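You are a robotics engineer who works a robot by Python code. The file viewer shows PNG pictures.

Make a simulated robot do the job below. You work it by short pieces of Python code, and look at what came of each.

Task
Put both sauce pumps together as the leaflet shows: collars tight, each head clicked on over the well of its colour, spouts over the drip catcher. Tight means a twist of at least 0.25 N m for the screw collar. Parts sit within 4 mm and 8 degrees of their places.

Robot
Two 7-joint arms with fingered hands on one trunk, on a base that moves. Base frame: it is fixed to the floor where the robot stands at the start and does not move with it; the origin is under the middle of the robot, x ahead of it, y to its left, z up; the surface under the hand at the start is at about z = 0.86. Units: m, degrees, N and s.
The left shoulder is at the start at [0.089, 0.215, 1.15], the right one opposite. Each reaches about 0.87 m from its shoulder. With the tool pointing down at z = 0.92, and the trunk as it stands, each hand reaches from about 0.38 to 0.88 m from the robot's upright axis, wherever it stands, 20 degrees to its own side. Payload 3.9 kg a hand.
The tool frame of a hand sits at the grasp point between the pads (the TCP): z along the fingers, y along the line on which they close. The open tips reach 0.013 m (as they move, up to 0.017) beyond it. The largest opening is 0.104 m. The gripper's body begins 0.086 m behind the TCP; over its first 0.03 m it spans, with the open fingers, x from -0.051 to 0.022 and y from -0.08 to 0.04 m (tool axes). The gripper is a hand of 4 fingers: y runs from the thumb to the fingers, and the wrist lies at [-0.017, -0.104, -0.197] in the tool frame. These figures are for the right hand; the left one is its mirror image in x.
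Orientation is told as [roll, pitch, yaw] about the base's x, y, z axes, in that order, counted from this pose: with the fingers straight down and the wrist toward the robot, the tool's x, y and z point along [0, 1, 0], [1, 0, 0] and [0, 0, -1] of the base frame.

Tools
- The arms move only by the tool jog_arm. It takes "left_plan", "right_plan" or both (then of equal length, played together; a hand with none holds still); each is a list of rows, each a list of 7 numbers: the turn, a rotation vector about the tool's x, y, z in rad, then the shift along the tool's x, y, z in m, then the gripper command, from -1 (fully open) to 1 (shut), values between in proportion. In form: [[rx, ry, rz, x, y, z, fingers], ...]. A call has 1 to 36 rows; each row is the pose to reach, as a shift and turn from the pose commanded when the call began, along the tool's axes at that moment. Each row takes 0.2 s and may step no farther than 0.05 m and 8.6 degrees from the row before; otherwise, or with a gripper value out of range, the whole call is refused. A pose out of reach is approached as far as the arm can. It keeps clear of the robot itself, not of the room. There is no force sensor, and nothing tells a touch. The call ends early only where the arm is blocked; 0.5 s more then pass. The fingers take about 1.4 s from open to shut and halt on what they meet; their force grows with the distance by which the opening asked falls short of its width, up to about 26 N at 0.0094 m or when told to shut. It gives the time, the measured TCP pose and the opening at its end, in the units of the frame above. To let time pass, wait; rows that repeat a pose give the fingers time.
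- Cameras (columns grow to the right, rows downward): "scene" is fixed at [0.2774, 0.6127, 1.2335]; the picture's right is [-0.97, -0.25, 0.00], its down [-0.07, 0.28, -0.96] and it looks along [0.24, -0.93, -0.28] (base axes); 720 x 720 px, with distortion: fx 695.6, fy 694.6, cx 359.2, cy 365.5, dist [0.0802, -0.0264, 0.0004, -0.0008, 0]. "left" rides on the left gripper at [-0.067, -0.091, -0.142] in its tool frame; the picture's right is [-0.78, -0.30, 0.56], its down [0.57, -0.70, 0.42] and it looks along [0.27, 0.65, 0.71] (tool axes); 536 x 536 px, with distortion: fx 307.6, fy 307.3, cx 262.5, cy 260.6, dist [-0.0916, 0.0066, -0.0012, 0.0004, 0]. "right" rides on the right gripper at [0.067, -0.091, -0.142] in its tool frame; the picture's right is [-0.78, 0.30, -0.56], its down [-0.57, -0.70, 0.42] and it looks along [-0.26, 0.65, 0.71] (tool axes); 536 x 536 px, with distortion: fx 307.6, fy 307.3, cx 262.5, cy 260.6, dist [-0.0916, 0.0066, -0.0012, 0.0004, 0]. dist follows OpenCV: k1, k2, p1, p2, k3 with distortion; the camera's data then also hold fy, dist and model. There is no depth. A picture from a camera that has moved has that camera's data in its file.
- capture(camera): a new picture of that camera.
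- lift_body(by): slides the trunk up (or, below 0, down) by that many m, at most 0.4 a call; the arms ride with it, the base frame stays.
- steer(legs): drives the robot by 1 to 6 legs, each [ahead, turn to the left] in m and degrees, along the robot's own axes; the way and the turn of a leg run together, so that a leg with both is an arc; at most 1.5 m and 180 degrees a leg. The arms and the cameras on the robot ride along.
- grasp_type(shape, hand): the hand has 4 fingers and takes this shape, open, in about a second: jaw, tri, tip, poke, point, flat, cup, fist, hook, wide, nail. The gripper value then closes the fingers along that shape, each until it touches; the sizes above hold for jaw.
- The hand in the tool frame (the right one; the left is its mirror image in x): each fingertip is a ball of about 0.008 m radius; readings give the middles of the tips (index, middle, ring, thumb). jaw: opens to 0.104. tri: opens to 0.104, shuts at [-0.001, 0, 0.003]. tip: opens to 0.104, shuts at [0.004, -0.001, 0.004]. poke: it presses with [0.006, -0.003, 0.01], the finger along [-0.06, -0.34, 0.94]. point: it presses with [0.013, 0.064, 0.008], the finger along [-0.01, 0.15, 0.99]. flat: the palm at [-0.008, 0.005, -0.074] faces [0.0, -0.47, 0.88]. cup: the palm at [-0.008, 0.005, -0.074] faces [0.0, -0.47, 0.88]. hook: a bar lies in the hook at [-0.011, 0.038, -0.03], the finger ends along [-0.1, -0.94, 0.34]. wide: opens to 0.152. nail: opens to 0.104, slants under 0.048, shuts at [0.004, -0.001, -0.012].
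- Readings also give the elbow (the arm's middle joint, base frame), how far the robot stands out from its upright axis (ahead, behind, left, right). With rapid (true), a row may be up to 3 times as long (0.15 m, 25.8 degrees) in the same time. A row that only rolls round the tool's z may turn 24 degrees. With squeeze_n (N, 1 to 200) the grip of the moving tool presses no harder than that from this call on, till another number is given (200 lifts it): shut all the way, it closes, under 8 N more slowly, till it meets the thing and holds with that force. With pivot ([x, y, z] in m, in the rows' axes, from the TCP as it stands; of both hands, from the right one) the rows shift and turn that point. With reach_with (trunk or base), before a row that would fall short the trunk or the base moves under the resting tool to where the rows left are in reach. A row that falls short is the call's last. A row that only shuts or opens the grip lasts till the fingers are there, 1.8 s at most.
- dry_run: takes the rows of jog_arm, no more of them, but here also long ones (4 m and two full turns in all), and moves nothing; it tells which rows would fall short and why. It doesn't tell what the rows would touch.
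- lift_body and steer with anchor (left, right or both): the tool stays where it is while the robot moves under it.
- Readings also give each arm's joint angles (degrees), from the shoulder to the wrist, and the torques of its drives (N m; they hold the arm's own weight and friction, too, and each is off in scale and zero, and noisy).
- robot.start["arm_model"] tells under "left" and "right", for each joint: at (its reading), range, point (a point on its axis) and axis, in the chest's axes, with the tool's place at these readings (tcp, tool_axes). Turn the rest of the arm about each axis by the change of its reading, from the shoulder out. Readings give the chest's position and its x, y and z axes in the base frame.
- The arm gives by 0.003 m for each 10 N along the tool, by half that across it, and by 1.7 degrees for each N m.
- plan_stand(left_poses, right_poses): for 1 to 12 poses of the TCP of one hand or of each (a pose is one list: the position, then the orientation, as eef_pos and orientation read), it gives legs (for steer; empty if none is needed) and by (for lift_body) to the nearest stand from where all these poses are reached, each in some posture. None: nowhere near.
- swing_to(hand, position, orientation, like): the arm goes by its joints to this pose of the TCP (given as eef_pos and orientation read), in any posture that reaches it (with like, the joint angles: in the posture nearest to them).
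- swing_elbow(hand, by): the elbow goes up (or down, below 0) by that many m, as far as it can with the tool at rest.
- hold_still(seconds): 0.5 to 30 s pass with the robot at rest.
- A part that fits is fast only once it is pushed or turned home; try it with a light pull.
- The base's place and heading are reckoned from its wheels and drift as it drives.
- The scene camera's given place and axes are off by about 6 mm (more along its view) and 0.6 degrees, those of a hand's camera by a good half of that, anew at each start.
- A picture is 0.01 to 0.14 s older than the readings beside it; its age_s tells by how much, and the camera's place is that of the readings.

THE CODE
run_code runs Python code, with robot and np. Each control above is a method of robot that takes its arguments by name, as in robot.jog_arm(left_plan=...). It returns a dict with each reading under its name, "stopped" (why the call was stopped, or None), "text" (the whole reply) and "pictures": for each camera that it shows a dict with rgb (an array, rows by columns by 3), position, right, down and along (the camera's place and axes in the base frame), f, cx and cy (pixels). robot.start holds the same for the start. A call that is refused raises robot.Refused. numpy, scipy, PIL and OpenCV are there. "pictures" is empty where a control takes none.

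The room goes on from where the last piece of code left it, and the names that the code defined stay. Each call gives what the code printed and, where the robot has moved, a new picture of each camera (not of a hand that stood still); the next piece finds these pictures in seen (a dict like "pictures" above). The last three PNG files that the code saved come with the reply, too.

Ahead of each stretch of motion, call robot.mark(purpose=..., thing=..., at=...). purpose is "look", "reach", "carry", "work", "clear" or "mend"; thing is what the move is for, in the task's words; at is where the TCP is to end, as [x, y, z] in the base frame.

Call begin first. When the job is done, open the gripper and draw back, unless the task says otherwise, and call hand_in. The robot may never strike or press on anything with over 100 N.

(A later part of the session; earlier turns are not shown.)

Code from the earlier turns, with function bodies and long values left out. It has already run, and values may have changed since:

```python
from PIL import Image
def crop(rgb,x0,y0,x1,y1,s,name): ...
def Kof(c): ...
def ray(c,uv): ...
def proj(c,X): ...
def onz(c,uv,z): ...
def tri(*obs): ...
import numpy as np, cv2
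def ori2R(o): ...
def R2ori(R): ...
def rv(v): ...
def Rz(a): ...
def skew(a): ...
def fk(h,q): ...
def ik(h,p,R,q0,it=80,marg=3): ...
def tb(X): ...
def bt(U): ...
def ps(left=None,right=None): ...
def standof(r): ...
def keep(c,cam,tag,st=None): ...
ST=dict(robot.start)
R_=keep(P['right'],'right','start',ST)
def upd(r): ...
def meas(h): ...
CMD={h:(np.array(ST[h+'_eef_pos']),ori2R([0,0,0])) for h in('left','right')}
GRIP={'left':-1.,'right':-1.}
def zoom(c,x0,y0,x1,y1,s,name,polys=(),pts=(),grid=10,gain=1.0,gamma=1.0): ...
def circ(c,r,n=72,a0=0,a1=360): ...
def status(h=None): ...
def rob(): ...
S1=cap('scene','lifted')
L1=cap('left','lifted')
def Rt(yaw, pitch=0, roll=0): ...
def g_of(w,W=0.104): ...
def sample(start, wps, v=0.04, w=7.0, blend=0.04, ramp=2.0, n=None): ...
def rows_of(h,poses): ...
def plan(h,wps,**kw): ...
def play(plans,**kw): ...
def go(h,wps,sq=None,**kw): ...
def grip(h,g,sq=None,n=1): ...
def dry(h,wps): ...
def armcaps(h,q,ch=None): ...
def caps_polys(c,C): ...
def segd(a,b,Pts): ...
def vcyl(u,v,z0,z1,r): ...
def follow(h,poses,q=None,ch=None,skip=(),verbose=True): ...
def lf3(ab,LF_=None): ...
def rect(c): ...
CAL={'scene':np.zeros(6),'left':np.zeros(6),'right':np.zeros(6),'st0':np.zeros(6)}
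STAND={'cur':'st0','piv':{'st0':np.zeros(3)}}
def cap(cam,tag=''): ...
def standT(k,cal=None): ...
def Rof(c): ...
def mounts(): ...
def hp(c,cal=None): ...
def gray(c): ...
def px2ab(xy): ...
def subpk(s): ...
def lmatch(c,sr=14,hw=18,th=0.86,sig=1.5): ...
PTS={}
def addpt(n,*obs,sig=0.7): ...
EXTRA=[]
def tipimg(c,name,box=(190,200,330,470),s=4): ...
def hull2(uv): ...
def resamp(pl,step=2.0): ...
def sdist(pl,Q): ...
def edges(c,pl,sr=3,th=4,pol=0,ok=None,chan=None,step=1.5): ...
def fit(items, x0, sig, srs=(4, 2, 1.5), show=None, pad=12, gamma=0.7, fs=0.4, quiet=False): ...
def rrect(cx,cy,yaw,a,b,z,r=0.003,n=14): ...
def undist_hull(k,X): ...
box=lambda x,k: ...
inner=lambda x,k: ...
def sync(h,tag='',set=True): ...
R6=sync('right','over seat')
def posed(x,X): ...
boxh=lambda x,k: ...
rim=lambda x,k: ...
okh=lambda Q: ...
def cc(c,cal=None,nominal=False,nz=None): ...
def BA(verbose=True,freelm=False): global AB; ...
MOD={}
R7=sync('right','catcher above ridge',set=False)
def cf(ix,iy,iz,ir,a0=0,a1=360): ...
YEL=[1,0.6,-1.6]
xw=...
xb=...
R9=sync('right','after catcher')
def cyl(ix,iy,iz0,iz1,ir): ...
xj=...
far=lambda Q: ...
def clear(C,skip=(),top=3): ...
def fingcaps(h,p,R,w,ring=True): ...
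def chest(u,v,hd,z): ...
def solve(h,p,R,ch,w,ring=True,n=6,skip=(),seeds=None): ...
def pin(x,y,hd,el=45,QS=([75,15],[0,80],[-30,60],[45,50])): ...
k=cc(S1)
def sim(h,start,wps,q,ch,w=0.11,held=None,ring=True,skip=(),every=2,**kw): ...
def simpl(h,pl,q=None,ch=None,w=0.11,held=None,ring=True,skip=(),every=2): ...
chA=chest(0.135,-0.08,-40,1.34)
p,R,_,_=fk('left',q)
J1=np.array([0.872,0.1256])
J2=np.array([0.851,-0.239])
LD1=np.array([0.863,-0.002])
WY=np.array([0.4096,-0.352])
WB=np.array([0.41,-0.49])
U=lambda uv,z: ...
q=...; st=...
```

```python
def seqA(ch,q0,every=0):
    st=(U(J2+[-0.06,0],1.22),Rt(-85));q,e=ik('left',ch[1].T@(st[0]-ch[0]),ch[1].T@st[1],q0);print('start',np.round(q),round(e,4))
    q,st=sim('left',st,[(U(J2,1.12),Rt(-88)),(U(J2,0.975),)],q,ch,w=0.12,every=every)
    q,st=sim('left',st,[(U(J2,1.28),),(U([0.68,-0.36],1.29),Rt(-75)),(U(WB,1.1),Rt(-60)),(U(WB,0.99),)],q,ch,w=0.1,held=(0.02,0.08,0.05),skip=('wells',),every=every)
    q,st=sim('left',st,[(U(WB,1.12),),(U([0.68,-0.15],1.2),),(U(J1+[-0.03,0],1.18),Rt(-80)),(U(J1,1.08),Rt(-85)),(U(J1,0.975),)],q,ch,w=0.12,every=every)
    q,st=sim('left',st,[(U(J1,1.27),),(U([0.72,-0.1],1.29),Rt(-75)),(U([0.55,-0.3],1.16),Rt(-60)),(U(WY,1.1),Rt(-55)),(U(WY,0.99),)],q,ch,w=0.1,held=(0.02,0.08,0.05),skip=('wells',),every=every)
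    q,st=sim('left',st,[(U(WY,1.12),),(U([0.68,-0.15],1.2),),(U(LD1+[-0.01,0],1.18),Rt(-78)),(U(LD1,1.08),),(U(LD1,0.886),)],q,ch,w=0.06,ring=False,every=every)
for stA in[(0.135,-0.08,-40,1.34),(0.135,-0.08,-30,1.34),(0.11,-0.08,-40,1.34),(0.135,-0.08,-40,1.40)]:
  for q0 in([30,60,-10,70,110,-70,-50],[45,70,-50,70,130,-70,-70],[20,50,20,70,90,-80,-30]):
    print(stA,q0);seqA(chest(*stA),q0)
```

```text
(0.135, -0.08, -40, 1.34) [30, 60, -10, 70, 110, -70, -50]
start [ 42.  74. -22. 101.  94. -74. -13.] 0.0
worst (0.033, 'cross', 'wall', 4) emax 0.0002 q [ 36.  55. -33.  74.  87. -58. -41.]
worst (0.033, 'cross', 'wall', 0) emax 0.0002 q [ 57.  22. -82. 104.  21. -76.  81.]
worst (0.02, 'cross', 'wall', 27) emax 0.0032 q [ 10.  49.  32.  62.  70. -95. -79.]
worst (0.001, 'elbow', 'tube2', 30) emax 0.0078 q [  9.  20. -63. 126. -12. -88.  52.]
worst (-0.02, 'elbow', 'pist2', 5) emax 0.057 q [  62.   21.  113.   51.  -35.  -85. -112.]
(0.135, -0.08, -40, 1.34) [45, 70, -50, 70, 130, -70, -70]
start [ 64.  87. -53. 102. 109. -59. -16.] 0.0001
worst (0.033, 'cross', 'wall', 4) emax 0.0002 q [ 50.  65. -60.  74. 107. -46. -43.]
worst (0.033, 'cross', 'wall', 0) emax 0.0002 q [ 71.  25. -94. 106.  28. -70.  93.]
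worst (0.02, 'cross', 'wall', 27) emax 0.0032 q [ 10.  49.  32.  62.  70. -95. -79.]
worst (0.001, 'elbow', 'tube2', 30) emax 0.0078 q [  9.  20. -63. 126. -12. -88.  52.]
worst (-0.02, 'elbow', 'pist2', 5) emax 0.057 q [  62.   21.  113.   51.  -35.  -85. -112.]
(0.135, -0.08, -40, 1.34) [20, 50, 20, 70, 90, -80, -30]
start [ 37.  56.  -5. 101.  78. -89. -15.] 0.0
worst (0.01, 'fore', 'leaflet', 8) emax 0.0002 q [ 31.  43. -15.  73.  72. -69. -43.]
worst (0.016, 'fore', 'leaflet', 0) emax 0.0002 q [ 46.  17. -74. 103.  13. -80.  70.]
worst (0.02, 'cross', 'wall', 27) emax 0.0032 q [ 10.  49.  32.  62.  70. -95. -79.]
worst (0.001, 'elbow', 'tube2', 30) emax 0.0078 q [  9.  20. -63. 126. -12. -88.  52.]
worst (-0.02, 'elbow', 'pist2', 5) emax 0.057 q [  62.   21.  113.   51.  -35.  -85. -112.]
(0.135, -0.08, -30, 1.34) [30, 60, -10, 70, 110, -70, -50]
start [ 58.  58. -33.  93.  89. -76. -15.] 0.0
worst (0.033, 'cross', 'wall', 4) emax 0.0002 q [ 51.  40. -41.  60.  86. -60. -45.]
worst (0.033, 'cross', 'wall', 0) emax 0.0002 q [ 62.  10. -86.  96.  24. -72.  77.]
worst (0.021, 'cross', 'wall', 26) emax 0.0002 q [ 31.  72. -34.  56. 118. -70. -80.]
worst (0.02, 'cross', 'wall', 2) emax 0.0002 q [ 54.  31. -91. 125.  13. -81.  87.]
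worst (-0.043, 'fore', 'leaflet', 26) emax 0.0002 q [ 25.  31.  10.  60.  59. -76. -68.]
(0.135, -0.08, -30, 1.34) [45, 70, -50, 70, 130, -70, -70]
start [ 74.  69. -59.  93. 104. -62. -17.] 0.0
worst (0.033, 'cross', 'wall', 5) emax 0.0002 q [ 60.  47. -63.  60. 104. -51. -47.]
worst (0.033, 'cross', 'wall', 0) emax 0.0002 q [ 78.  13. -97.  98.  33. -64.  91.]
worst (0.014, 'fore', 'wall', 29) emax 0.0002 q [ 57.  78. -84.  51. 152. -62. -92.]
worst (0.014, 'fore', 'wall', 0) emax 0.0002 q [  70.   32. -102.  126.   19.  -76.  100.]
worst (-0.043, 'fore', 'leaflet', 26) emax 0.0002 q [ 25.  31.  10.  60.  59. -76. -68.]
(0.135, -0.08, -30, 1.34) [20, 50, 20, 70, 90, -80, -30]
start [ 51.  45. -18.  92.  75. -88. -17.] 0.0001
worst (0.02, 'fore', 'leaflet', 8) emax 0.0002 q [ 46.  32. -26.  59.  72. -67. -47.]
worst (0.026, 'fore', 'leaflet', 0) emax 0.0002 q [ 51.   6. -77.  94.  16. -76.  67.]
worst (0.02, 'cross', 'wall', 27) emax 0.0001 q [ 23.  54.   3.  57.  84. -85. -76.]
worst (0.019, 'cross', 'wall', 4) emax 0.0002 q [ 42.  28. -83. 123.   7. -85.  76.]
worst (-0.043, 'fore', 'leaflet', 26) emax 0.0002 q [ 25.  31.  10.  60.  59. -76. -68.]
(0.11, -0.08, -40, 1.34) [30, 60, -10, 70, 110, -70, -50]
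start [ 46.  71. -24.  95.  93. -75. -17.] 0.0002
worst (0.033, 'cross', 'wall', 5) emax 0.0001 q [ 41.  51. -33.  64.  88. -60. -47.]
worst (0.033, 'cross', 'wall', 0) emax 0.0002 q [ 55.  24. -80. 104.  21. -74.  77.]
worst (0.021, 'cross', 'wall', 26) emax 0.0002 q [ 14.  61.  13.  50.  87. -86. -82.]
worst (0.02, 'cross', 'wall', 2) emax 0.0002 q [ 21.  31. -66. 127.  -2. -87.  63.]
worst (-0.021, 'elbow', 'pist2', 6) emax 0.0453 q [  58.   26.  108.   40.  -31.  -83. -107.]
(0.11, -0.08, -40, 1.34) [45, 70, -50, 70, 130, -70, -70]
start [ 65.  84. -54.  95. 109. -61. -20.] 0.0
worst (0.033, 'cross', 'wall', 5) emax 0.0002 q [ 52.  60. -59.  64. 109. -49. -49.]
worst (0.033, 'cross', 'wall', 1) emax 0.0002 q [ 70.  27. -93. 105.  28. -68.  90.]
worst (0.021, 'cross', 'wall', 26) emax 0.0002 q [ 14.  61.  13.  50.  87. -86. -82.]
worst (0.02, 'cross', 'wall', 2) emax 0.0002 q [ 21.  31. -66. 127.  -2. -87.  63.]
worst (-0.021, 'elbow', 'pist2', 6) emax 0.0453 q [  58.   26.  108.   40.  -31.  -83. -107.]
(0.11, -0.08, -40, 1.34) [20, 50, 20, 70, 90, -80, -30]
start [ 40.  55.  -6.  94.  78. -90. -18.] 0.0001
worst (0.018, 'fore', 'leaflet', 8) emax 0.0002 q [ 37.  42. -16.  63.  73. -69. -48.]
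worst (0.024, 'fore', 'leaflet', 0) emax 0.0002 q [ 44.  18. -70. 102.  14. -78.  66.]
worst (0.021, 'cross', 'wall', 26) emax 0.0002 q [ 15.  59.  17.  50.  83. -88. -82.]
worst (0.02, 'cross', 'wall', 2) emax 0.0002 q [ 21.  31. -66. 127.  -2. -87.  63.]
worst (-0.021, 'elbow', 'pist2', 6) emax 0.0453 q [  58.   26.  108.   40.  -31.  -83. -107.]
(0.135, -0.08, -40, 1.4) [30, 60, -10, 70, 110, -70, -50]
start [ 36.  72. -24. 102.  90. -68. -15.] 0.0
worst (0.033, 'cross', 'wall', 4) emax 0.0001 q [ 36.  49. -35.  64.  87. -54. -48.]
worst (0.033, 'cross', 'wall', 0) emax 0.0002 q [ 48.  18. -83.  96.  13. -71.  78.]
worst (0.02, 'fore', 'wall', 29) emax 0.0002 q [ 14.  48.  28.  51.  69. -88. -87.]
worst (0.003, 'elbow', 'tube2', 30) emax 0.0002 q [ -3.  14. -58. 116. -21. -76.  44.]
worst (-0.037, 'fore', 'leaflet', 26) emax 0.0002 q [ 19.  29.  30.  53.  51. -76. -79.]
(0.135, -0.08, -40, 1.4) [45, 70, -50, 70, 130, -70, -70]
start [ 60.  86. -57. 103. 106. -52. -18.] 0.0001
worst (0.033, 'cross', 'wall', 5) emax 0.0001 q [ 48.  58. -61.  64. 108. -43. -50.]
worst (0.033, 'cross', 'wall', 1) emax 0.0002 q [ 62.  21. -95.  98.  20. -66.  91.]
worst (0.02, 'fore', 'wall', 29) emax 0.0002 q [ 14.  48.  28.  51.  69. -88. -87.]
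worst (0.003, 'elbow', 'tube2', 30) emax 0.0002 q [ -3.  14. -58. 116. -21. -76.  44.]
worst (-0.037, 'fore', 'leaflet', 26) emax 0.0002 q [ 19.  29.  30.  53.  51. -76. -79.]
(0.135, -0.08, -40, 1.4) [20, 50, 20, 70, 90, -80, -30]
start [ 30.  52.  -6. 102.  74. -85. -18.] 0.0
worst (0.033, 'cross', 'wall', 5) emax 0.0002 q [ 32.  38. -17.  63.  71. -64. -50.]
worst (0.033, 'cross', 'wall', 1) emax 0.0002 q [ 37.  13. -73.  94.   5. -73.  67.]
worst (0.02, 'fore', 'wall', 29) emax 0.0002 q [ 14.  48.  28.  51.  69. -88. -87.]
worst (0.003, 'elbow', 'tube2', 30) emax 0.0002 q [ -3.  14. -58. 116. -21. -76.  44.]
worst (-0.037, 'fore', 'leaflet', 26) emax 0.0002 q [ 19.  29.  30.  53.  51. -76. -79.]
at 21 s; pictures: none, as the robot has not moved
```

```python
robot.mark(purpose='reach',thing='jar behind the leaflet',at=[float(a) for a in U(J2,0.975)])
upd(robot.lift_body(by=0.06))
r=upd(robot.steer(legs=[[0,-51.3],[0.157,0]]));print(r['stopped'],r['robot x, y, heading'],r['chest position'],r['chest axes'])
def newstand(k):
    prev=STAND['cur'];b=ST['robot x, y, heading'];o=np.array([b[0],b[1],0.]);Q,t=standT(prev)
    STAND['piv'][k]=o;STAND['cur']=k;CAL[k]=np.r_[Q@o+t-o,CAL[prev][3:]]
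newstand('st1')
def rob():
    Q,t=standT(STAND['cur']);return Q@np.array(ST['chest position'])+t,Q@np.array(ST['chest axes']).T
def meas(h):
    Q,t=standT(STAND['cur']);return Q@np.array(ST[h+'_eef_pos'],float)+t,Q@ori2R(ST[h+'_orientation'])
def torep(p,R=None):
    Q,t=standT(STAND['cur']);pp=Q.T@(np.array(p)-t)
    return [float(a) for a in pp] if R is None else ([float(a) for a in pp],[float(a) for a in R2ori(Q.T@R)])
def mark(purpose,thing,p):robot.mark(purpose=purpose,thing=thing,at=torep(p))
L2=sync('left','stand A');R10=sync('right','stand A');S10=cap('scene');status()
```

```text
None [0.0971, -0.1184, -51.3] [0.096, -0.1212, 1.4029] [[0.6235, -0.7818, -0.0021], [0.7818, 0.6235, 0.0], [0.0013, -0.0017, 1.0]]
left #20 true [ 0.3532 -0.5429  1.4743] tb [ 0.5216 -0.3839  1.4743] ori [ -0.     0.2  -51.49] err [-137.4 -481.7   58.2] [  0.11   0.21 -51.46] w 0.1037
right #21 true [-0.2007 -0.5956  1.0812] tb [ 0.0216 -0.6281  1.0812] ori [ -0.14   0.29 -71.65] err [-386.6  -67.8   60.3] [  0.05   0.08 -51.35] w 0.0514
left p [ 0.3542 -0.5437  1.4741] tb [ 0.5228 -0.3843  1.4741] ori [0.0, 0.1, -51.4] w 0.1037 err mm [ 1.  -0.8 -0.2] deg [-0.08 -0.07  0.09]
   q [113.5, 43.7, -62.8, 87.2, -97.1, 97.9, -112.6] elb [ 0.558 -0.009  1.578] tq [16.27, 4.43, 11.27, -3.84, 0.04, -0.45, 0.09]
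right p [-0.2001 -0.5959  1.0808] tb [ 0.0224 -0.6282  1.0808] ori [-0.1, 0.2, -71.8] w 0.0514 err mm [ 0.6 -0.3 -0.4] deg [-0.07 -0.07 -0.15]
   q [-56.0, 12.7, 44.7, 140.8, 54.0, -64.3, -8.9] elb [-0.16  -0.221  1.239] tq [-4.16, 5.38, 5.36, 5.77, -1.02, 0.54, 0.05]
   t 26.9 stopped None chest [0.096, -0.1212, 1.4029] [0.0971, -0.1184, -51.3]
at 27 s; pictures: scene, right, left
```

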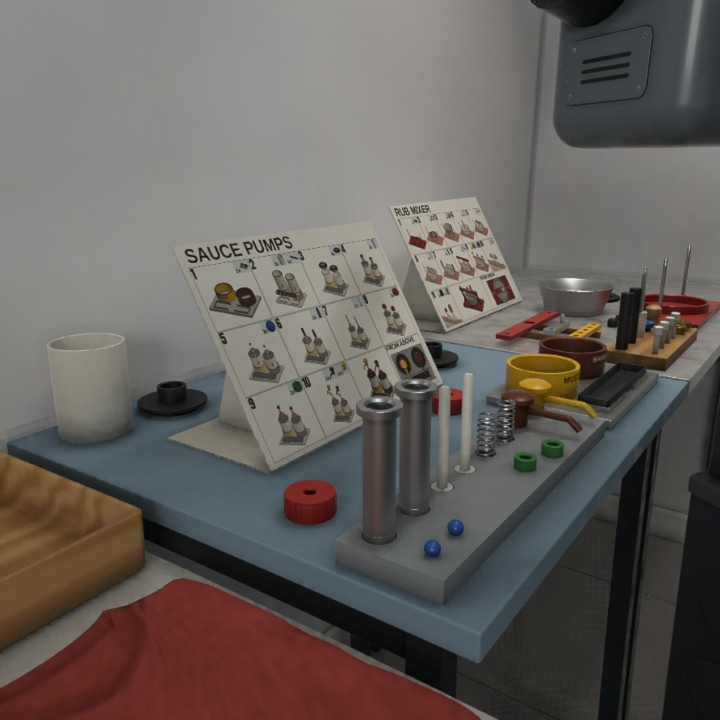

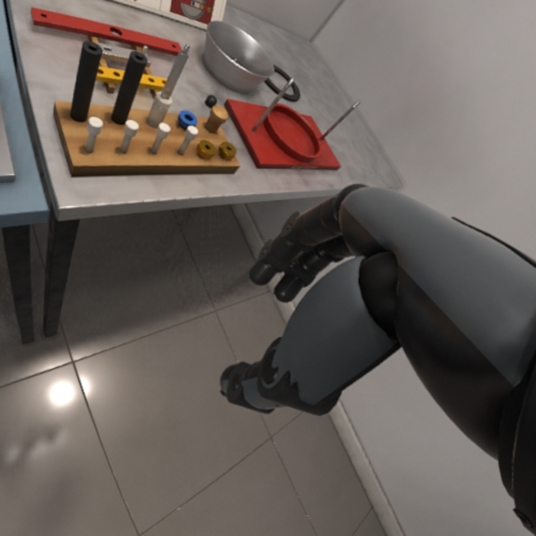

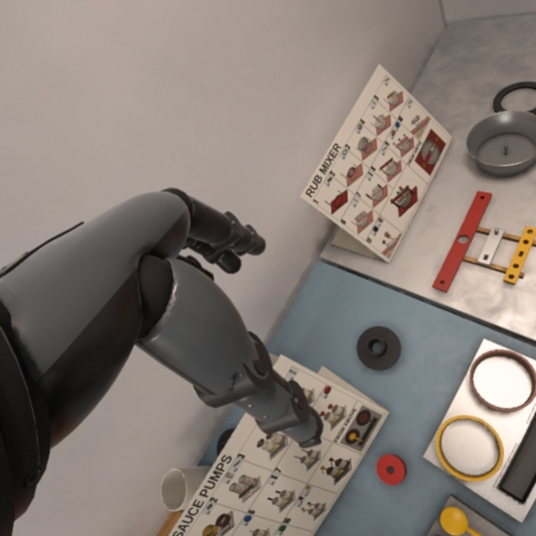

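```python
print(lmatch(L2,sr=20,th=0.8))
BA(verbose=False);print(lmatch(L2,th=0.82))
zoom(L2,350,320,536,536,6,'a.png',gamma=0.8,pts=[proj(cc(L2),PTS[n]['X']) for n in('collarR','baseBL','seatFL')])
zoom(R10,0,100,100,240,7,'b.png',gamma=0.8,pts=[proj(cc(R10),PTS[n]['X']) for n in('baseFR',)])
```

```text
60
scene [-0.9 -0.1  5.6  5.5 -1.5 -3.6] +- [1.6 1.9 1.6 1.6 1.6 1.5]
left [-0.6  1.4 -1.9  3.2 -2.5 -3.9] +- [1.4 1.3 1.6 1.5 1.6 1.6]
right [ 0.2  0.2  1.7 -0.9 -0.  -2. ] +- [1.3 1.2 1.5 1.7 1.4 1.1]
st1 [-0.5 -2.7 -0.2  0.1  0.3 -7.8] +- [2.1 2.  0.5 0.9 0.9 2.2]
60
at 27 s; pictures: a.png, b.png
```

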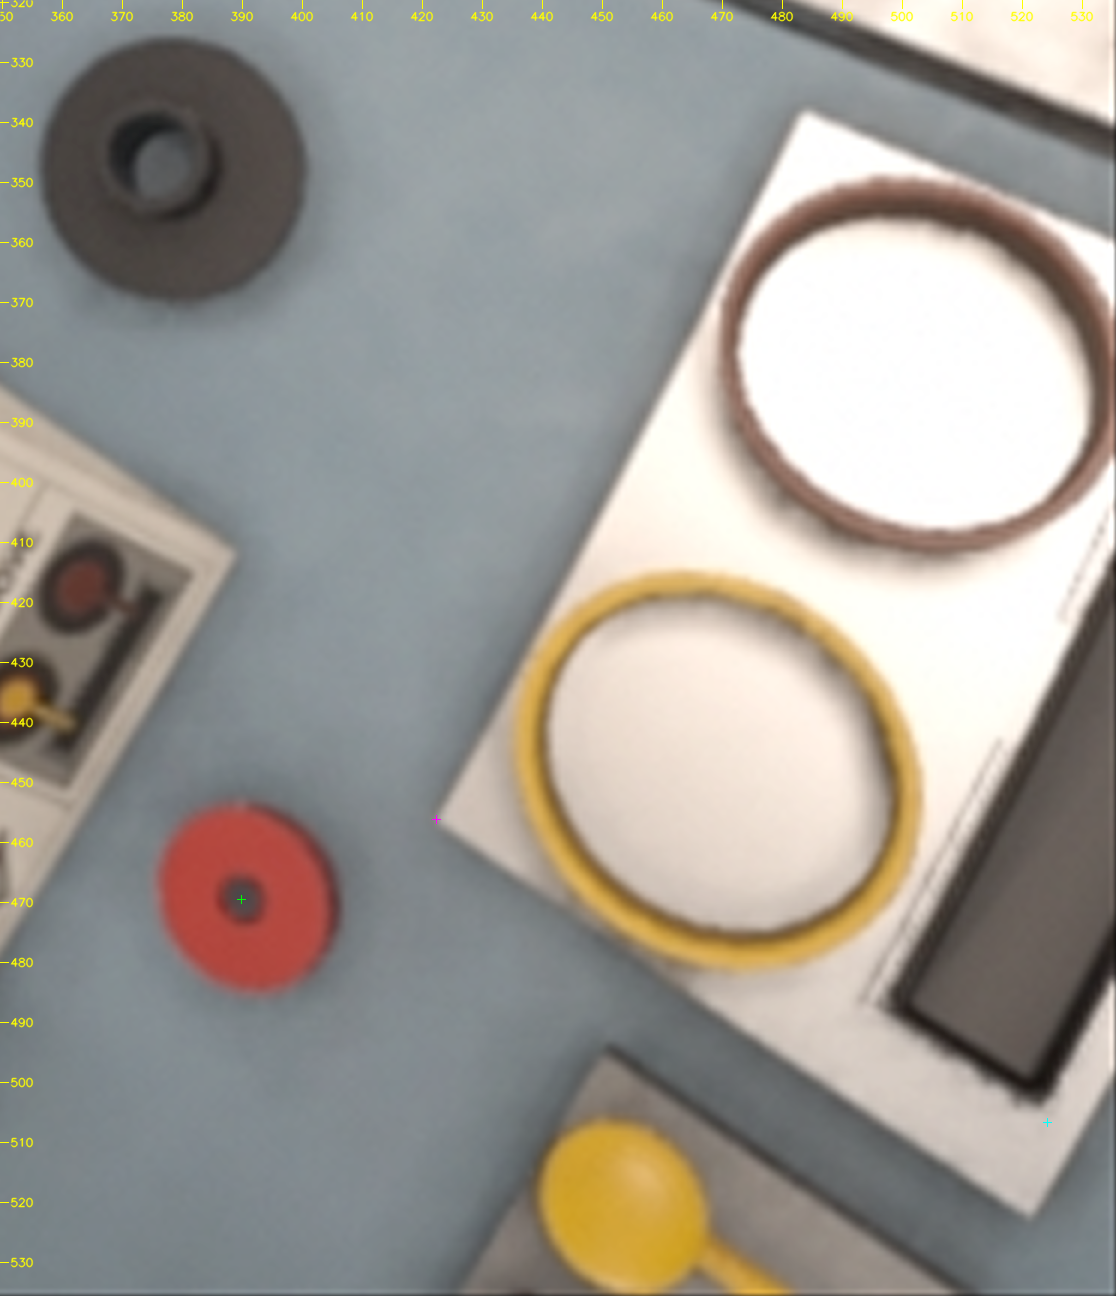

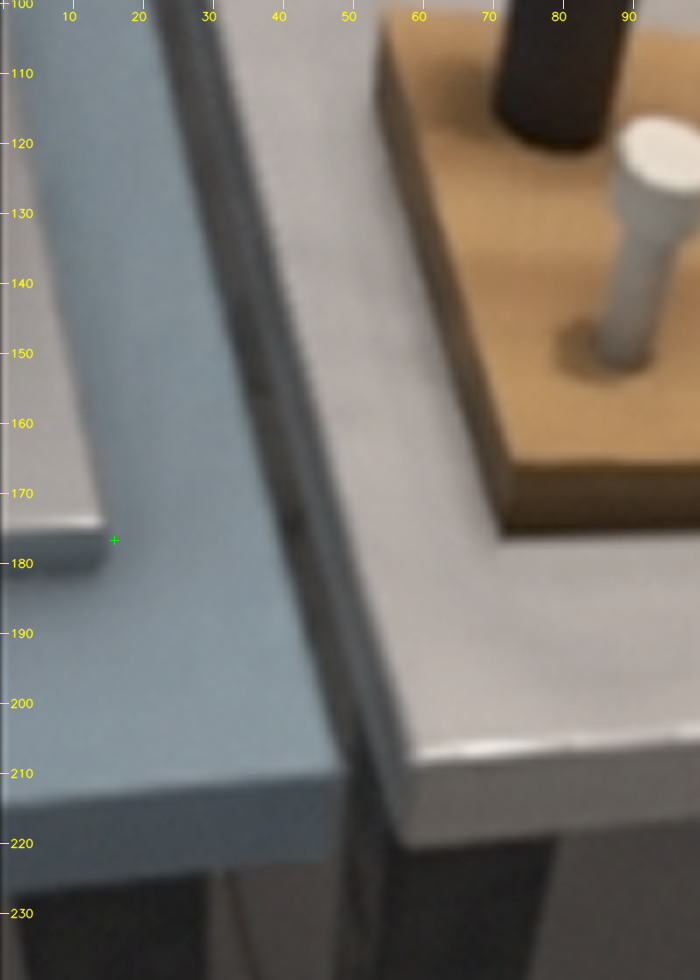

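```python
addpt('collarR',(L2,(389.8,469.5)))
addpt('baseBL',(L2,(422.2,456.3)))
addpt('baseFL',(L2,(521.5,522.5)),(S1,(610.4,420.1)))
addpt('baseFR',(R10,(14.7,174.4)))
def addmod(name,items,x,sig,s=0.8,sub=25):
    if name not in MOD:MOD[name]=dict(x=np.array(x,float),mu=np.array(x,float),sig=np.array(sig,float))
    for (c,f,kw),E in zip(items,fit.E):
        if len(E)>3:
            idx=np.unique(np.linspace(0,len(E)-1,min(sub,len(E))).astype(int));EXTRA.append(dict(c=c,m=name,f=f,E=E[idx],s=s))
BA(verbose=False)
# wells: x,y,z(outer edge),router,rinner,z(inner edge)
it=[(R6,cf(0,1,2,3),dict(chan=YEL,ok=lambda Q:(Q[:,0]>235)|(Q[:,1]<175))),(R_,cf(0,1,2,3),dict(chan=YEL,ok=lambda Q:Q[:,1]>445)),(R9,cf(0,1,2,3),dict(chan=YEL,ok=lambda Q:(Q[:,1]<270))),(L2,cf(0,1,2,3),dict(chan=YEL)),
  (R7,cf(0,1,2,3),dict(ok=lambda Q:(Q[:,0]>270)|(Q[:,1]<110),chan=YEL)),(R7,cf(0,1,5,4),{}),(R9,cf(0,1,5,4),{}),(R6,cf(0,1,5,4),dict(ok=lambda Q:(Q[:,0]>235)|(Q[:,1]<185))),(R_,cf(0,1,5,4),{}),(S1,cf(0,1,2,3),dict(chan=YEL,ok=lambda Q:Q[:,1]<361)),(S1,cf(0,1,5,4),{})]
xw=fit(it,[*xw,xw[2]],[.005,.005,.005,.002,.002,.005],srs=(3,2,2));addmod('wy',it,xw,[.01]*6)
it=[(L2,cf(0,1,2,3),{}),(R9,cf(0,1,5,4),dict(ok=lambda Q:(Q[:,1]<360)&(Q[:,0]<280))),(S1,cf(0,1,5,4),{}),(R9,cf(0,1,2,3),dict(ok=lambda Q:(Q[:,1]<305)&(Q[:,0]<280)&(Q[:,0]>235)))]
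xb=fit(it,[*xb[:2],*xw[2:]],[.005,.005,.0005,.0003,.0003,.0005],srs=(3,2,2),show='a.png');addmod('wb',it,xb,[.01,.01,.001,.001,.001,.001])
BA()
for n in('wy','wb'):print(n,tb(MOD[n]['x'][:3]),MOD[n]['x'][3:])
for n in('baseBL','baseFL','baseFR','collarR','collarL','seatFL'):print(n,tb(PTS[n]['X']))
X,e=tri((cc(S1),(524.5,266)),(cc(L2),(447,26)),(cc(R10),(312,42)));print('wall corner',tb(X),e)
```

```text
scene [-1.2 -0.   5.8  5.4 -1.7 -3.3] +- [1.6 1.9 1.6 1.6 1.5 1.5]
left [-0.6  1.3 -1.7  3.  -2.4 -3.8] +- [1.4 1.2 1.6 1.5 1.6 1.6]
right [ 0.2  0.1  1.8 -0.7 -0.1 -1.8] +- [1.3 1.2 1.5 1.7 1.4 1.1]
st1 [-0.8 -2.1 -0.2  0.2  0.3 -8.4] +- [2.  1.8 0.5 0.9 0.9 2. ]
fit [ 0.2594 -0.4739  0.9191  0.0549  0.049   0.9176] 
 sd [0.     0.     0.0001 0.     0.     0.0001]
   [(13, 163, 0.18, -0.06), (2, 137, 0.19, 0.05), (18, 137, 0.08, 0.03), (20, 141, 0.1, 0.05), (15, 147, 0.66, -0.04), (15, 255, 0.81, 0.21), (18, 228, 0.14, -0.05), (13, 147, 0.14, -0.01), (2, 153, 0.17, -0.03), (3, 48, 0.49, -0.49), (3, 79, 0.96, 0.9)]
fit [ 0.2105 -0.5993  0.9193  0.0545  0.0487  0.9198] 
 sd [0.0001 0.0002 0.0004 0.0002 0.0002 0.0002]
   [(20, 85, 0.3, -0.08), (18, 73, 0.26, -0.05), (3, 86, 0.27, 0.12), (18, 30, 0.23, 0.06)]
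1 left start [ 0.   0.1  0.2 -0.  -0.1 -0. ]  lm 50 0.07
2 right start [-0.2  0.2  0.4 -0.5 -0.4 -0.6]  lm 73 0.05 wy 0.25 wy 0.15
3 scene lifted   lm 90 0.06 trayBL[-0.7 -0.1] baseBL[ 0.3 -0.8] baseFR[-0.  -0.9] wy 0.12 wy 0.38 wb 0.22
4 left lifted [-0.3 -0.1 -0.2 -0.   0.8 -0.3]  lm 53 0.08
5 right lifted [ 0.1 -0.3  0.4 -0.4 -0.4  0.1]  lm 73 0.04
6 right over catcher [-0.1  0.5 -0.2 -0.2  0.1  0.7]  lm 41 0.08
8 right at catcher [-0.   0.1 -1.1  0.1  0.8  0.1]  lm 16 0.10
11 right catcher lifted [-0.1 -0.7  0.1  0.8 -0.6 -0.7]  lm 40 0.06
13 right over seat [ 0.3 -0.6  0.1 -0.2 -0.  -0.2]  lm 6 0.08 wy 0.10 wy 0.09
18 right after catcher [-0.1  0.1  0.1  0.9 -0.1  0.2]  lm 20 0.15 wy 0.06 wy 0.14 wb 0.43 wb 0.29
20 left stand A [ 0.2 -0.1 -0.  -0.4 -0.4  0.1]  lm 60 0.10 wy 0.08 wb 0.32
21 right stand A [-0.2  0.1 -0.1  0.1  0.5  0.1] 
15 right catcher above ridge [0.4 0.7 0.3 0.1 0.  0.3]  wy 0.16 wy 0.11
scene [-0.6  1.4  4.5  3.8 -1.3 -4.7] +- [1.4 1.5 1.4 1.4 1.4 1.2]
left [-1.2  1.6 -2.4  2.6 -2.1 -3.8] +- [1.1 1.2 1.2 1.5 1.5 1.5]
right [ 0.  -0.2  0.8 -0.2 -0.7 -1.7] +- [1.1 1.  1.  1.4 1.2 1. ]
st1 [-1.7 -2.6 -0.2  0.2  0.2 -8.2] +- [1.9 1.6 0.5 0.9 0.9 1.9]
wy [ 0.4088 -0.3522  0.92  ] [0.0548 0.0489 0.9186]
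wb [ 0.4077 -0.4869  0.9193] [0.0545 0.0488 0.9198]
baseBL [ 0.4699 -0.2864  0.8729]
baseFL [ 0.2827 -0.2849  0.8734]
baseFR [ 0.2814 -0.5543  0.8728]
collarR [ 0.5077 -0.2293  0.8847]
collarL [0.4802 0.1403 0.8845]
seatFL [ 0.2919 -0.3112  0.8819]
wall corner [ 0.9339 -1.6096  0.8616] [[2.6, 1.6], [-0.5, -2.3], [-2.1, -1.1]]
at 27 s; pictures: a.png
```

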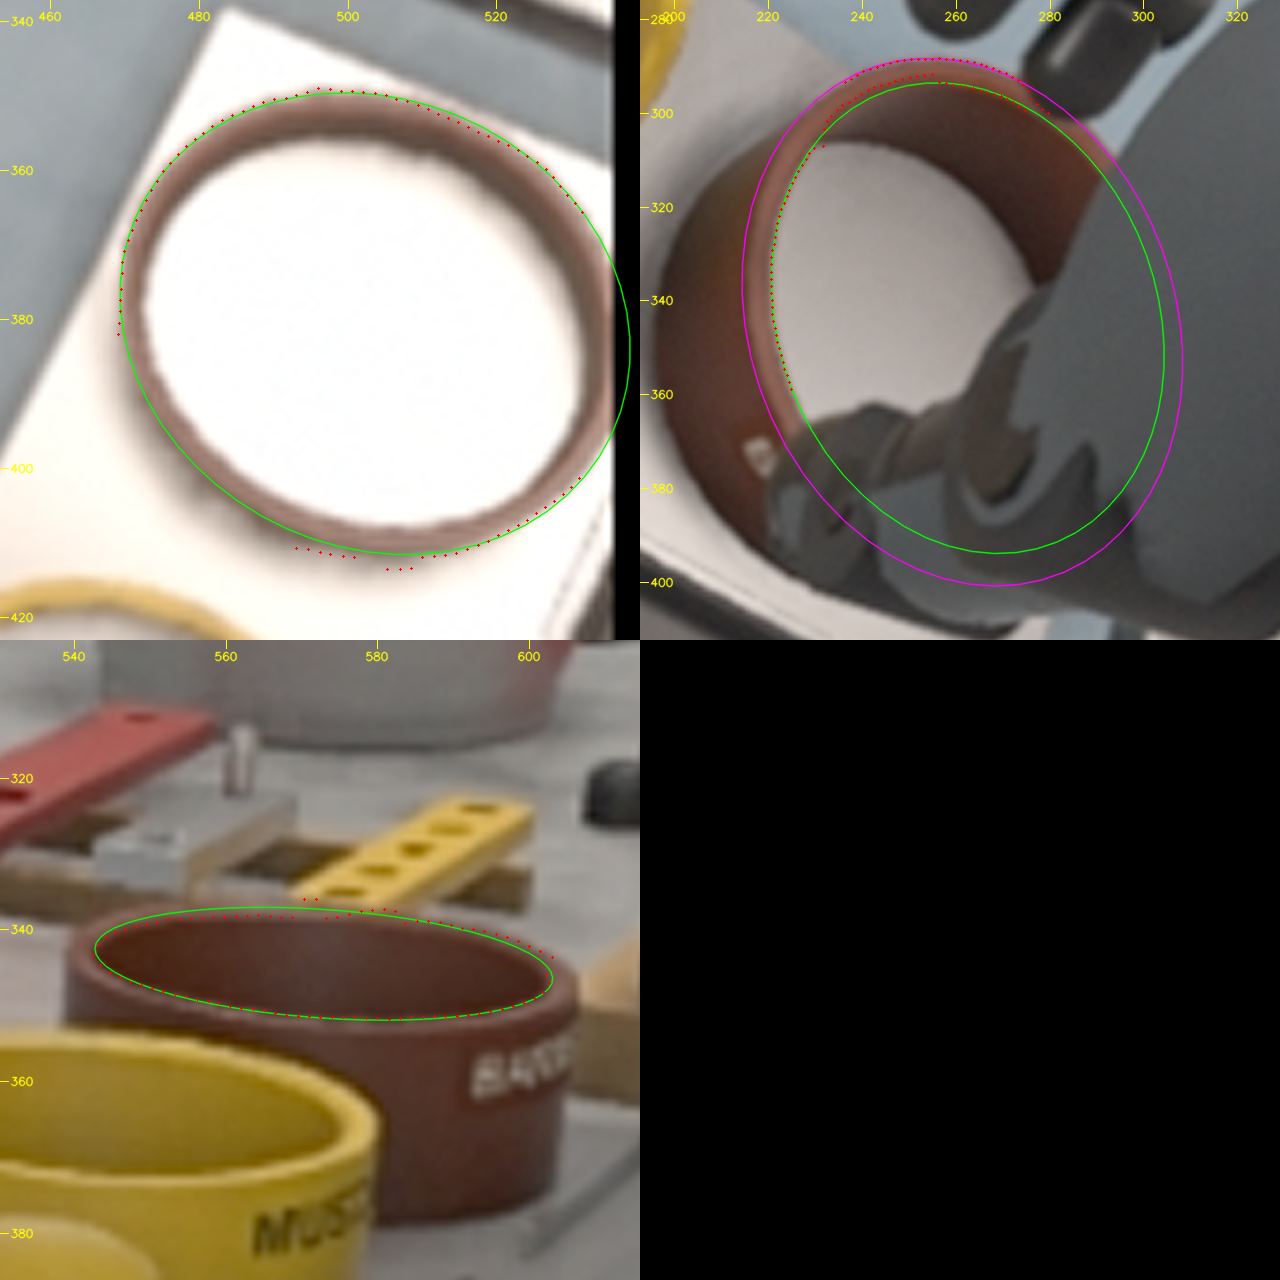

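```python
Image.fromarray(np.hstack([zoom(L2,410,0,490,80,8,None,gamma=1.2,gain=1.8),zoom(R10,285,0,365,80,8,None,gamma=1.0,gain=2)])).save('a.png')
zoom(S10,490,200,570,300,8,'b.png',gamma=1.2,gain=2)
```

```text
at 27 s; pictures: a.png, b.png
```

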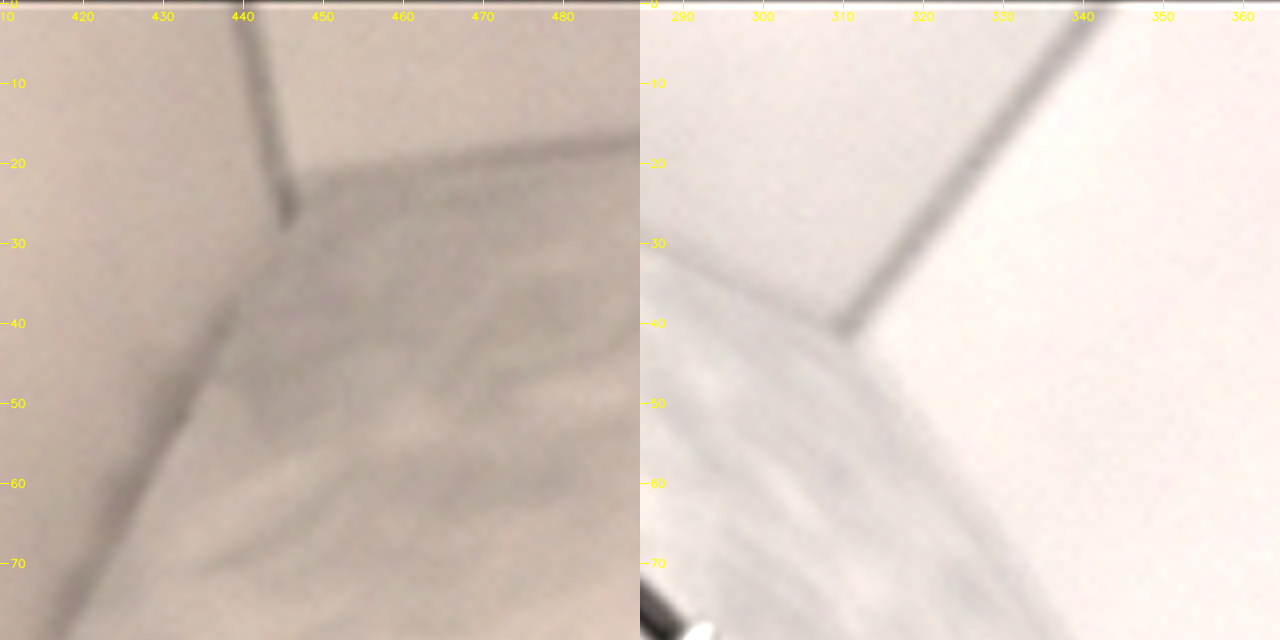

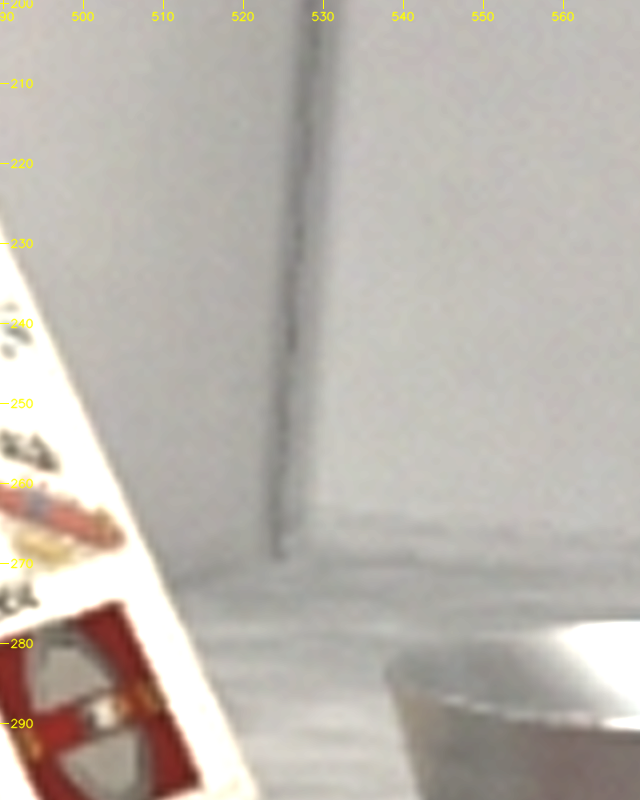

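```python
A=[];b=[]
for c,uv in[(S10,(525.2,250)),(L2,(442.6,12)),(R10,(325.5,21))]:
    k=cc(c);o=tb(k['position'])[:2];d=tb(ray(k,uv))[:2];n=np.array([-d[1],d[0]])/np.linalg.norm(d);A.append(n);b.append(n@o)
X=np.linalg.lstsq(np.array(A),np.array(b),rcond=None)[0];print(X,np.array(A)@X-b)
WY=tb(MOD['wy']['x'][:3])[:2];WB=tb(MOD['wb']['x'][:3])[:2]
CMD['left']=hp(L2);CMD['right']=hp(R10)
ch=rob();print(tb(ch[0]))
p1,R1_=U(J2+[-0.05,0],1.2),Rt(-85)
q0=np.array(ST['left_joint angles'])
for seed in([60,80,-55,100,106,-55,-18],[50,70,-45,95,100,-60,-18]):
    q1,e=ik('left',ch[1].T@(p1-ch[0]),ch[1].T@R1_,seed);print(np.round(q1),e)
for s in np.linspace(0,1,11):
    q=q0+(q1-q0)*s;p,R,_,_=fk('left',q);p=ch[0]+ch[1]@p;R=ch[1]@R
    print(np.round(tb(p),3),np.round(R[:,2],2),clear(armcaps('left',q)+fingcaps('left',p,R,0.104),top=2))
```

```text
[ 0.9523 -1.6333] [-0.0016  0.0018 -0.0002]
[ 0.1322 -0.0829  1.4027]
[ 64.  68. -58.  92. 100. -56. -20.] 1.1856039296666032e-05
[ 57.  64. -47.  92.  94. -61. -20.] 0.00012212865075400618
[ 0.519 -0.39   1.474] [-0.  0. -1.] [(0.298, 'elbow', 'wall'), (0.313, 'fore', 'wall')]
[ 0.451 -0.42   1.478] [-0.5  -0.02 -0.87] [(0.281, 'elbow', 'wall'), (0.296, 'fore', 'wall')]
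[ 0.407 -0.44   1.533] [-0.88 -0.05 -0.47] [(0.268, 'elbow', 'wall'), (0.283, 'fore', 'wall')]
[ 0.418 -0.453  1.617] [-0.99 -0.15  0.07] [(0.257, 'elbow', 'wall'), (0.272, 'fore', 'wall')]
[ 0.494 -0.458  1.69 ] [-0.76 -0.34  0.56] [(0.25, 'elbow', 'wall'), (0.265, 'cam', 'wall')]
[ 0.618 -0.452  1.715] [-0.28 -0.57  0.78] [(0.187, 'cam', 'wall'), (0.208, 'cam2', 'wall')]
[ 0.754 -0.431  1.672] [ 0.26 -0.74  0.63] [(0.146, 'cam', 'wall'), (0.15, 'thumbtip', 'wall')]
[ 0.859 -0.397  1.566] [ 0.62 -0.76  0.18] [(0.045, 'thumbtip', 'wall'), (0.081, 'thumb', 'wall')]
[ 0.903 -0.35   1.427] [ 0.68 -0.62 -0.39] [(0.012, 'thumbtip', 'wall'), (0.036, 'fing', 'wall')]
[ 0.878 -0.295  1.294] [ 0.43 -0.34 -0.84] [(0.032, 'fing', 'wall'), (0.052, 'fing', 'wall')]
[ 0.801 -0.239  1.2  ] [ 0. -0. -1.] [(0.088, 'cross', 'wall'), (0.093, 'wrist', 'wall')]
at 27 s; pictures: none, as the robot has not moved
```

```python
p1,R1_=U([0.66,-0.25],1.24),Rt(-80)
q1,e=ik('left',ch[1].T@(p1-ch[0]),ch[1].T@R1_,[70,75,-65,110,95,-55,0]);print(np.round(q1),e)
for s in np.linspace(0,1,6):
    q=q0+(q1-q0)*s;p,R,_,_=fk('left',q);p=ch[0]+ch[1]@p;R=ch[1]@R
    print(np.round(tb(p),3),np.round(R[:,2],2),clear(armcaps('left',q)+fingcaps('left',p,R,0.104),top=2))
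def swing(h,p,R,like):
    pp,oo=torep(p,R)
    r=upd(robot.swing_to(hand=h,position=pp,orientation=oo,like=[float(a) for a in like]));CMD[h]=(np.array(p),R);print('stopped',r['stopped']);return r
mark('reach','jar behind the leaflet',U(J2,0.975))
try:
    swing('left',p1,R1_,q1);L3=sync('left','swing');status('left')
except robot.Refused as e:print('refused',e)
```

```text
[ 69.  82. -64. 126.  87. -49.  15.] 1.9203172171739575e-05
[ 0.519 -0.39   1.474] [-0.  0. -1.] [(0.298, 'elbow', 'wall'), (0.313, 'fore', 'wall')]
[ 0.395 -0.415  1.5  ] [-0.83 -0.04 -0.55] [(0.272, 'elbow', 'wall'), (0.287, 'fore', 'wall')]
[ 0.406 -0.429  1.62 ] [-0.86 -0.36  0.37] [(0.258, 'elbow', 'wall'), (0.273, 'fore', 'wall')]
[ 0.575 -0.437  1.633] [-0.06 -0.88  0.48] [(0.255, 'elbow', 'wall'), (0.26, 'cam', 'wall')]
[ 0.712 -0.385  1.455] [ 0.43 -0.8  -0.42] [(0.19, 'thumbtip', 'wall'), (0.219, 'thumb', 'wall')]
[ 0.66 -0.25  1.24] [-0.  0. -1.] [(0.108, 'fing', 'leaflet'), (0.113, 'fing', 'leaflet')]
stopped None
left #23 true [ 0.529  -0.466   1.2402] tb [ 0.6591 -0.2501  1.2402] ori [   0.02    0.06 -100.5 ] err [-0.9  0.2  0.2] [ 0.05 -0.03  0.1 ] w 0.1038
left p [ 0.5303 -0.465   1.2395] tb [ 0.66   -0.2487  1.2395] ori [0.0, 0.0, -99.9] w 0.1038 err mm [ 1.4  1.  -0.8] deg [-0.04  0.04  0.13]
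   q [66.9, 81.0, -62.1, 126.0, 85.6, -50.5, 14.9] elb [0.574 0.204 1.444] tq [14.88, 4.03, 12.68, -0.88, -1.21, 0.76, 0.27]
   t 31.3 stopped None chest [0.0944, -0.1191, 1.4028] [0.0971, -0.1183, -51.3]
at 31 s; pictures: scene, left
```

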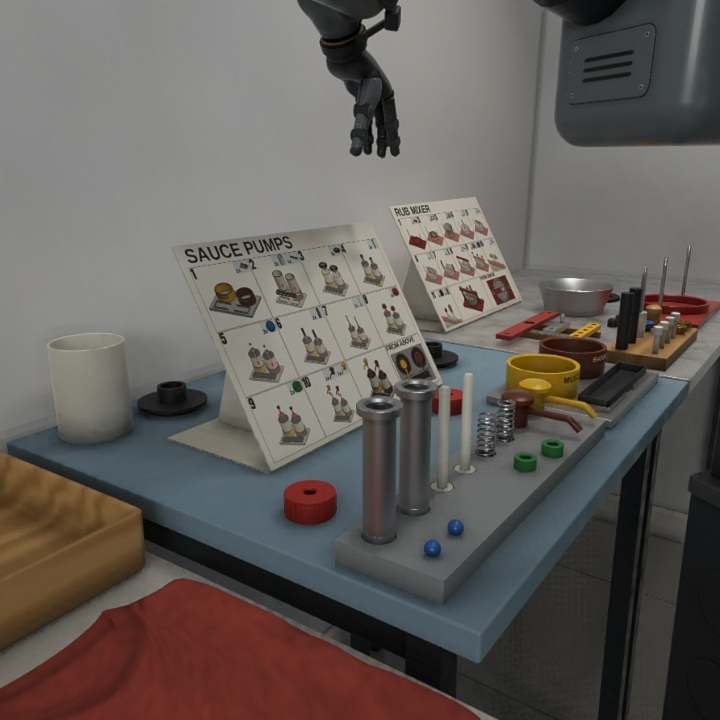

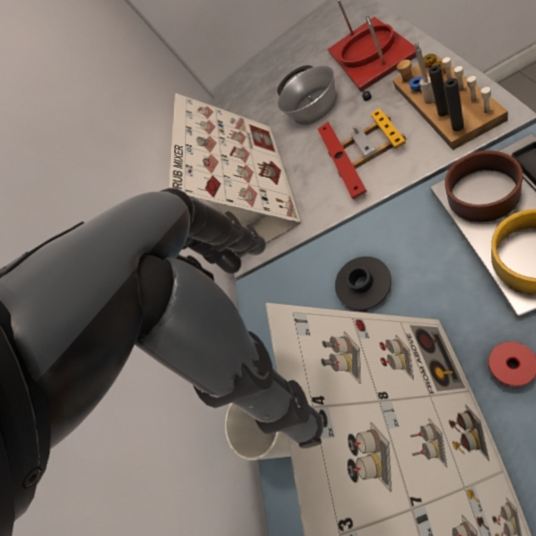

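```python
print(lmatch(L3))
def addview(c,names,ok=None,show=None):
    # add well edges from a new picture
    it=[]
    for n in names:
        x=MOD[n]['x'];its=[(c,cf(0,1,5,4),dict(ok=ok))]
        fit(its,x,[.002,.002,1e-5,1e-5,1e-5,1e-5],srs=(3,1.5),show=show);addmod(n,its,x,None)
addview(L3,['wb'],show='b.png')
BA(verbose=False)
j=U(J2,0)
xj2=fit([(L1,cf(0,1,2,4),dict(ok=lambda Q:Q[:,1]<170)),(L3,cf(0,1,2,4),dict(ok=lambda Q:(Q[:,1]>432)|((Q[:,0]<240)&(Q[:,1]>410))))],[j[0],j[1],xj[3],xj[4],xj[5]],[.01,.01,.002,.0001,.0003],srs=(6,4,2,1),show='a.png');print(tb(xj2[:3]))
print(L3['nz']*1e3)
```

```text
38
fit [ 0.2139 -0.6005  0.9193  0.0545  0.0488  0.9198] 
 sd [0.0002 0.0002 0.     0.     0.     0.    ]
   [(23, 119, 0.24, -0.21)]
scene [-1.4  1.6  5.4  3.1 -1.3 -5.5] +- [1.3 1.5 1.2 1.3 1.3 1. ]
left [-0.9  0.7 -2.2  1.4 -2.2 -3.6] +- [0.9 0.9 1.  1.2 1.3 1.3]
right [ 0.8 -0.6  1.6 -0.6 -1.5 -1.9] +- [0.9 0.9 0.9 1.3 1.1 1. ]
st1 [-1.8 -1.8 -0.   0.2  0.3 -7.6] +- [1.8 1.6 0.4 0.9 0.9 1.6]
fit [ 0.7138 -0.5251  0.9913  0.0479  0.0442] 
 sd [0.0005 0.0005 0.0009 0.0001 0.0003]
   [(4, 22, 0.08, 0.04), (23, 65, 0.04, -0.01)]
[ 0.8529 -0.2403  0.9913]
[-0.3135  0.209  -0.0317  0.2053  0.8141 -0.2716]
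at 31 s; pictures: b.png, a.png
```

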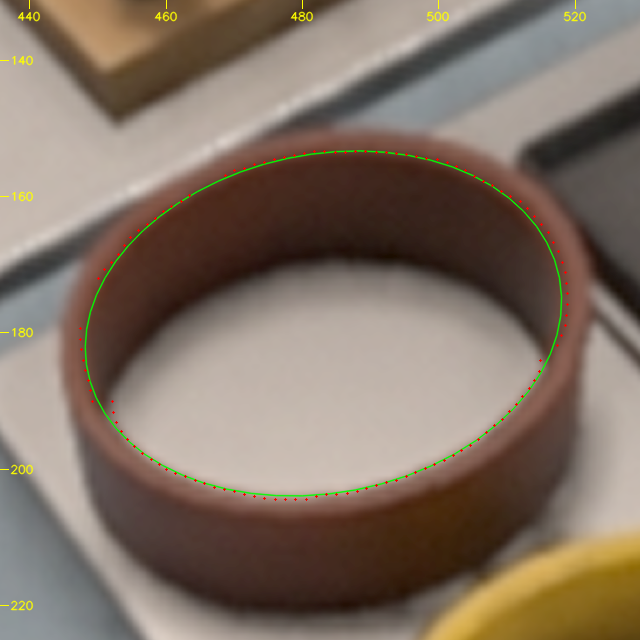

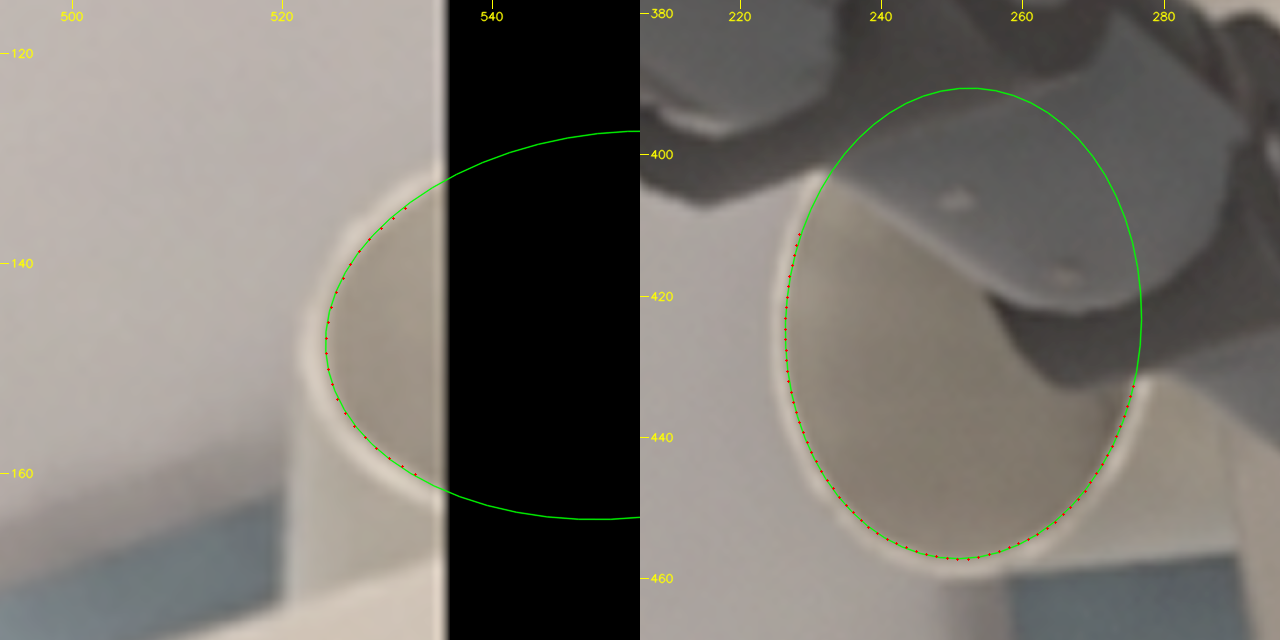

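```python
J2=tb(xj2[:3])[:2];CMD['left']=hp(L3)
upd(robot.grasp_type(shape='wide',hand='left'));GRIP['left']=-1.;print(ST['left_fingertips'],ST['left_width'])
Rj=Rt(-87);pj=U(J2,0.974)-Rj@[0.004,0,0]
pl=plan('left',[(pj+bt([-0.02,0,0.2]),Rj,g_of(0.12,0.152)),(pj+[0,0,0.14],),(pj+[0,0,0.06],)],v=0.035,blend=0.04)
q,_=simpl('left',pl,w=0.125,every=3)
simpl('left',[(pj+[0,0,z],Rj,0) for z in(0.04,0.02,0)],q=q,w=0.12,every=1)
play({'left':pl});L4=sync('left','over jar2');status('left');print(ST['left_fingertips'])
```

```text
[[-0.0147, 0.0821, -0.0127], [0.0114, 0.0807, -0.0095], [0.0369, 0.0816, -0.0147], [-0.0001, -0.0832, -0.0131]] 0.1415
   [ 0.666 -0.249  1.237] [ 67.  80. -62. 124.  87. -51.  13.] 0.0 [0.57 0.2  1.44] [(0.105, 'fing', 'leaflet'), (0.108, 'fing', 'leaflet')]
   [ 0.75  -0.244  1.205] [ 66.  73. -63. 105.  96. -51.  -9.] 0.0001 [0.59 0.17 1.42] [(0.074, 'thumbtip', 'leaflet'), (0.078, 'fing', 'leaflet')]
   [ 0.829 -0.241  1.159] [ 65.  62. -62.  80. 104. -55. -31.] 0.0001 [0.6  0.12 1.39] [(0.057, 'cross', 'wall'), (0.062, 'wrist', 'wall')]
   [ 0.849 -0.241  1.067] [ 61.  52. -63.  65. 104. -51. -42.] 0.0001 [0.6  0.09 1.35] [(0.037, 'cross', 'wall'), (0.043, 'wrist', 'wall')]
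   [ 0.849 -0.241  1.034] [ 59.  48. -63.  61. 104. -49. -46.] 0.0 [0.6  0.08 1.33] [(0.038, 'cross', 'wall'), (0.042, 'wrist', 'wall')]
worst (0.037, 'cross', 'wall', 9) emax 0.0001 q [ 59.  48. -63.  61. 104. -49. -46.]
   [ 0.849 -0.241  1.014] [ 58.  46. -63.  57. 105. -48. -48.] 0.0001 [0.6  0.07 1.32] [(0.038, 'cross', 'wall'), (0.043, 'wrist', 'wall')]
   [ 0.849 -0.241  0.994] [ 57.  43. -63.  53. 105. -48. -51.] 0.0001 [0.59 0.06 1.31] [(0.038, 'cross', 'wall'), (0.041, 'cam', 'leaflet')]
   [ 0.849 -0.241  0.974] [ 57.  40. -62.  48. 106. -48. -55.] 0.0 [0.59 0.05 1.3 ] [(0.034, 'cam', 'leaflet'), (0.038, 'cross', 'wall')]
worst (0.034, 'cam', 'leaflet', 2) emax 0.0001 q [ 57.  40. -62.  48. 106. -48. -55.]
left #24 true [ 0.7101 -0.5254  1.0324] tb [ 0.8496 -0.242   1.0324] ori [   0.04    0.1  -107.66] err [ 0.1 -1.6 -1.6] [ 0.08 -0.07 -0.06] w 0.1211
left p [ 0.7113 -0.5257  1.0325] tb [ 0.8508 -0.2418  1.0325] ori [0.0, 0.1, -107.1] w 0.1211 err mm [ 1.2 -0.3  0.1] deg [0.02 0.06 0.13]
   q [58.9, 48.0, -62.7, 60.4, 104.1, -49.4, -45.5] elb [0.597 0.082 1.332] tq [20.65, 5.64, 10.27, 2.02, -0.46, 0.58, 0.12]
   t 35.3 stopped None chest [0.0955, -0.1198, 1.4017] [0.0971, -0.1183, -51.3]
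[[-0.0135, 0.0657, -0.0014], [0.0106, 0.0671, -0.0013], [0.0359, 0.0683, -0.0035], [0.0005, -0.0681, -0.0034]]
at 35 s; pictures: scene, left
```

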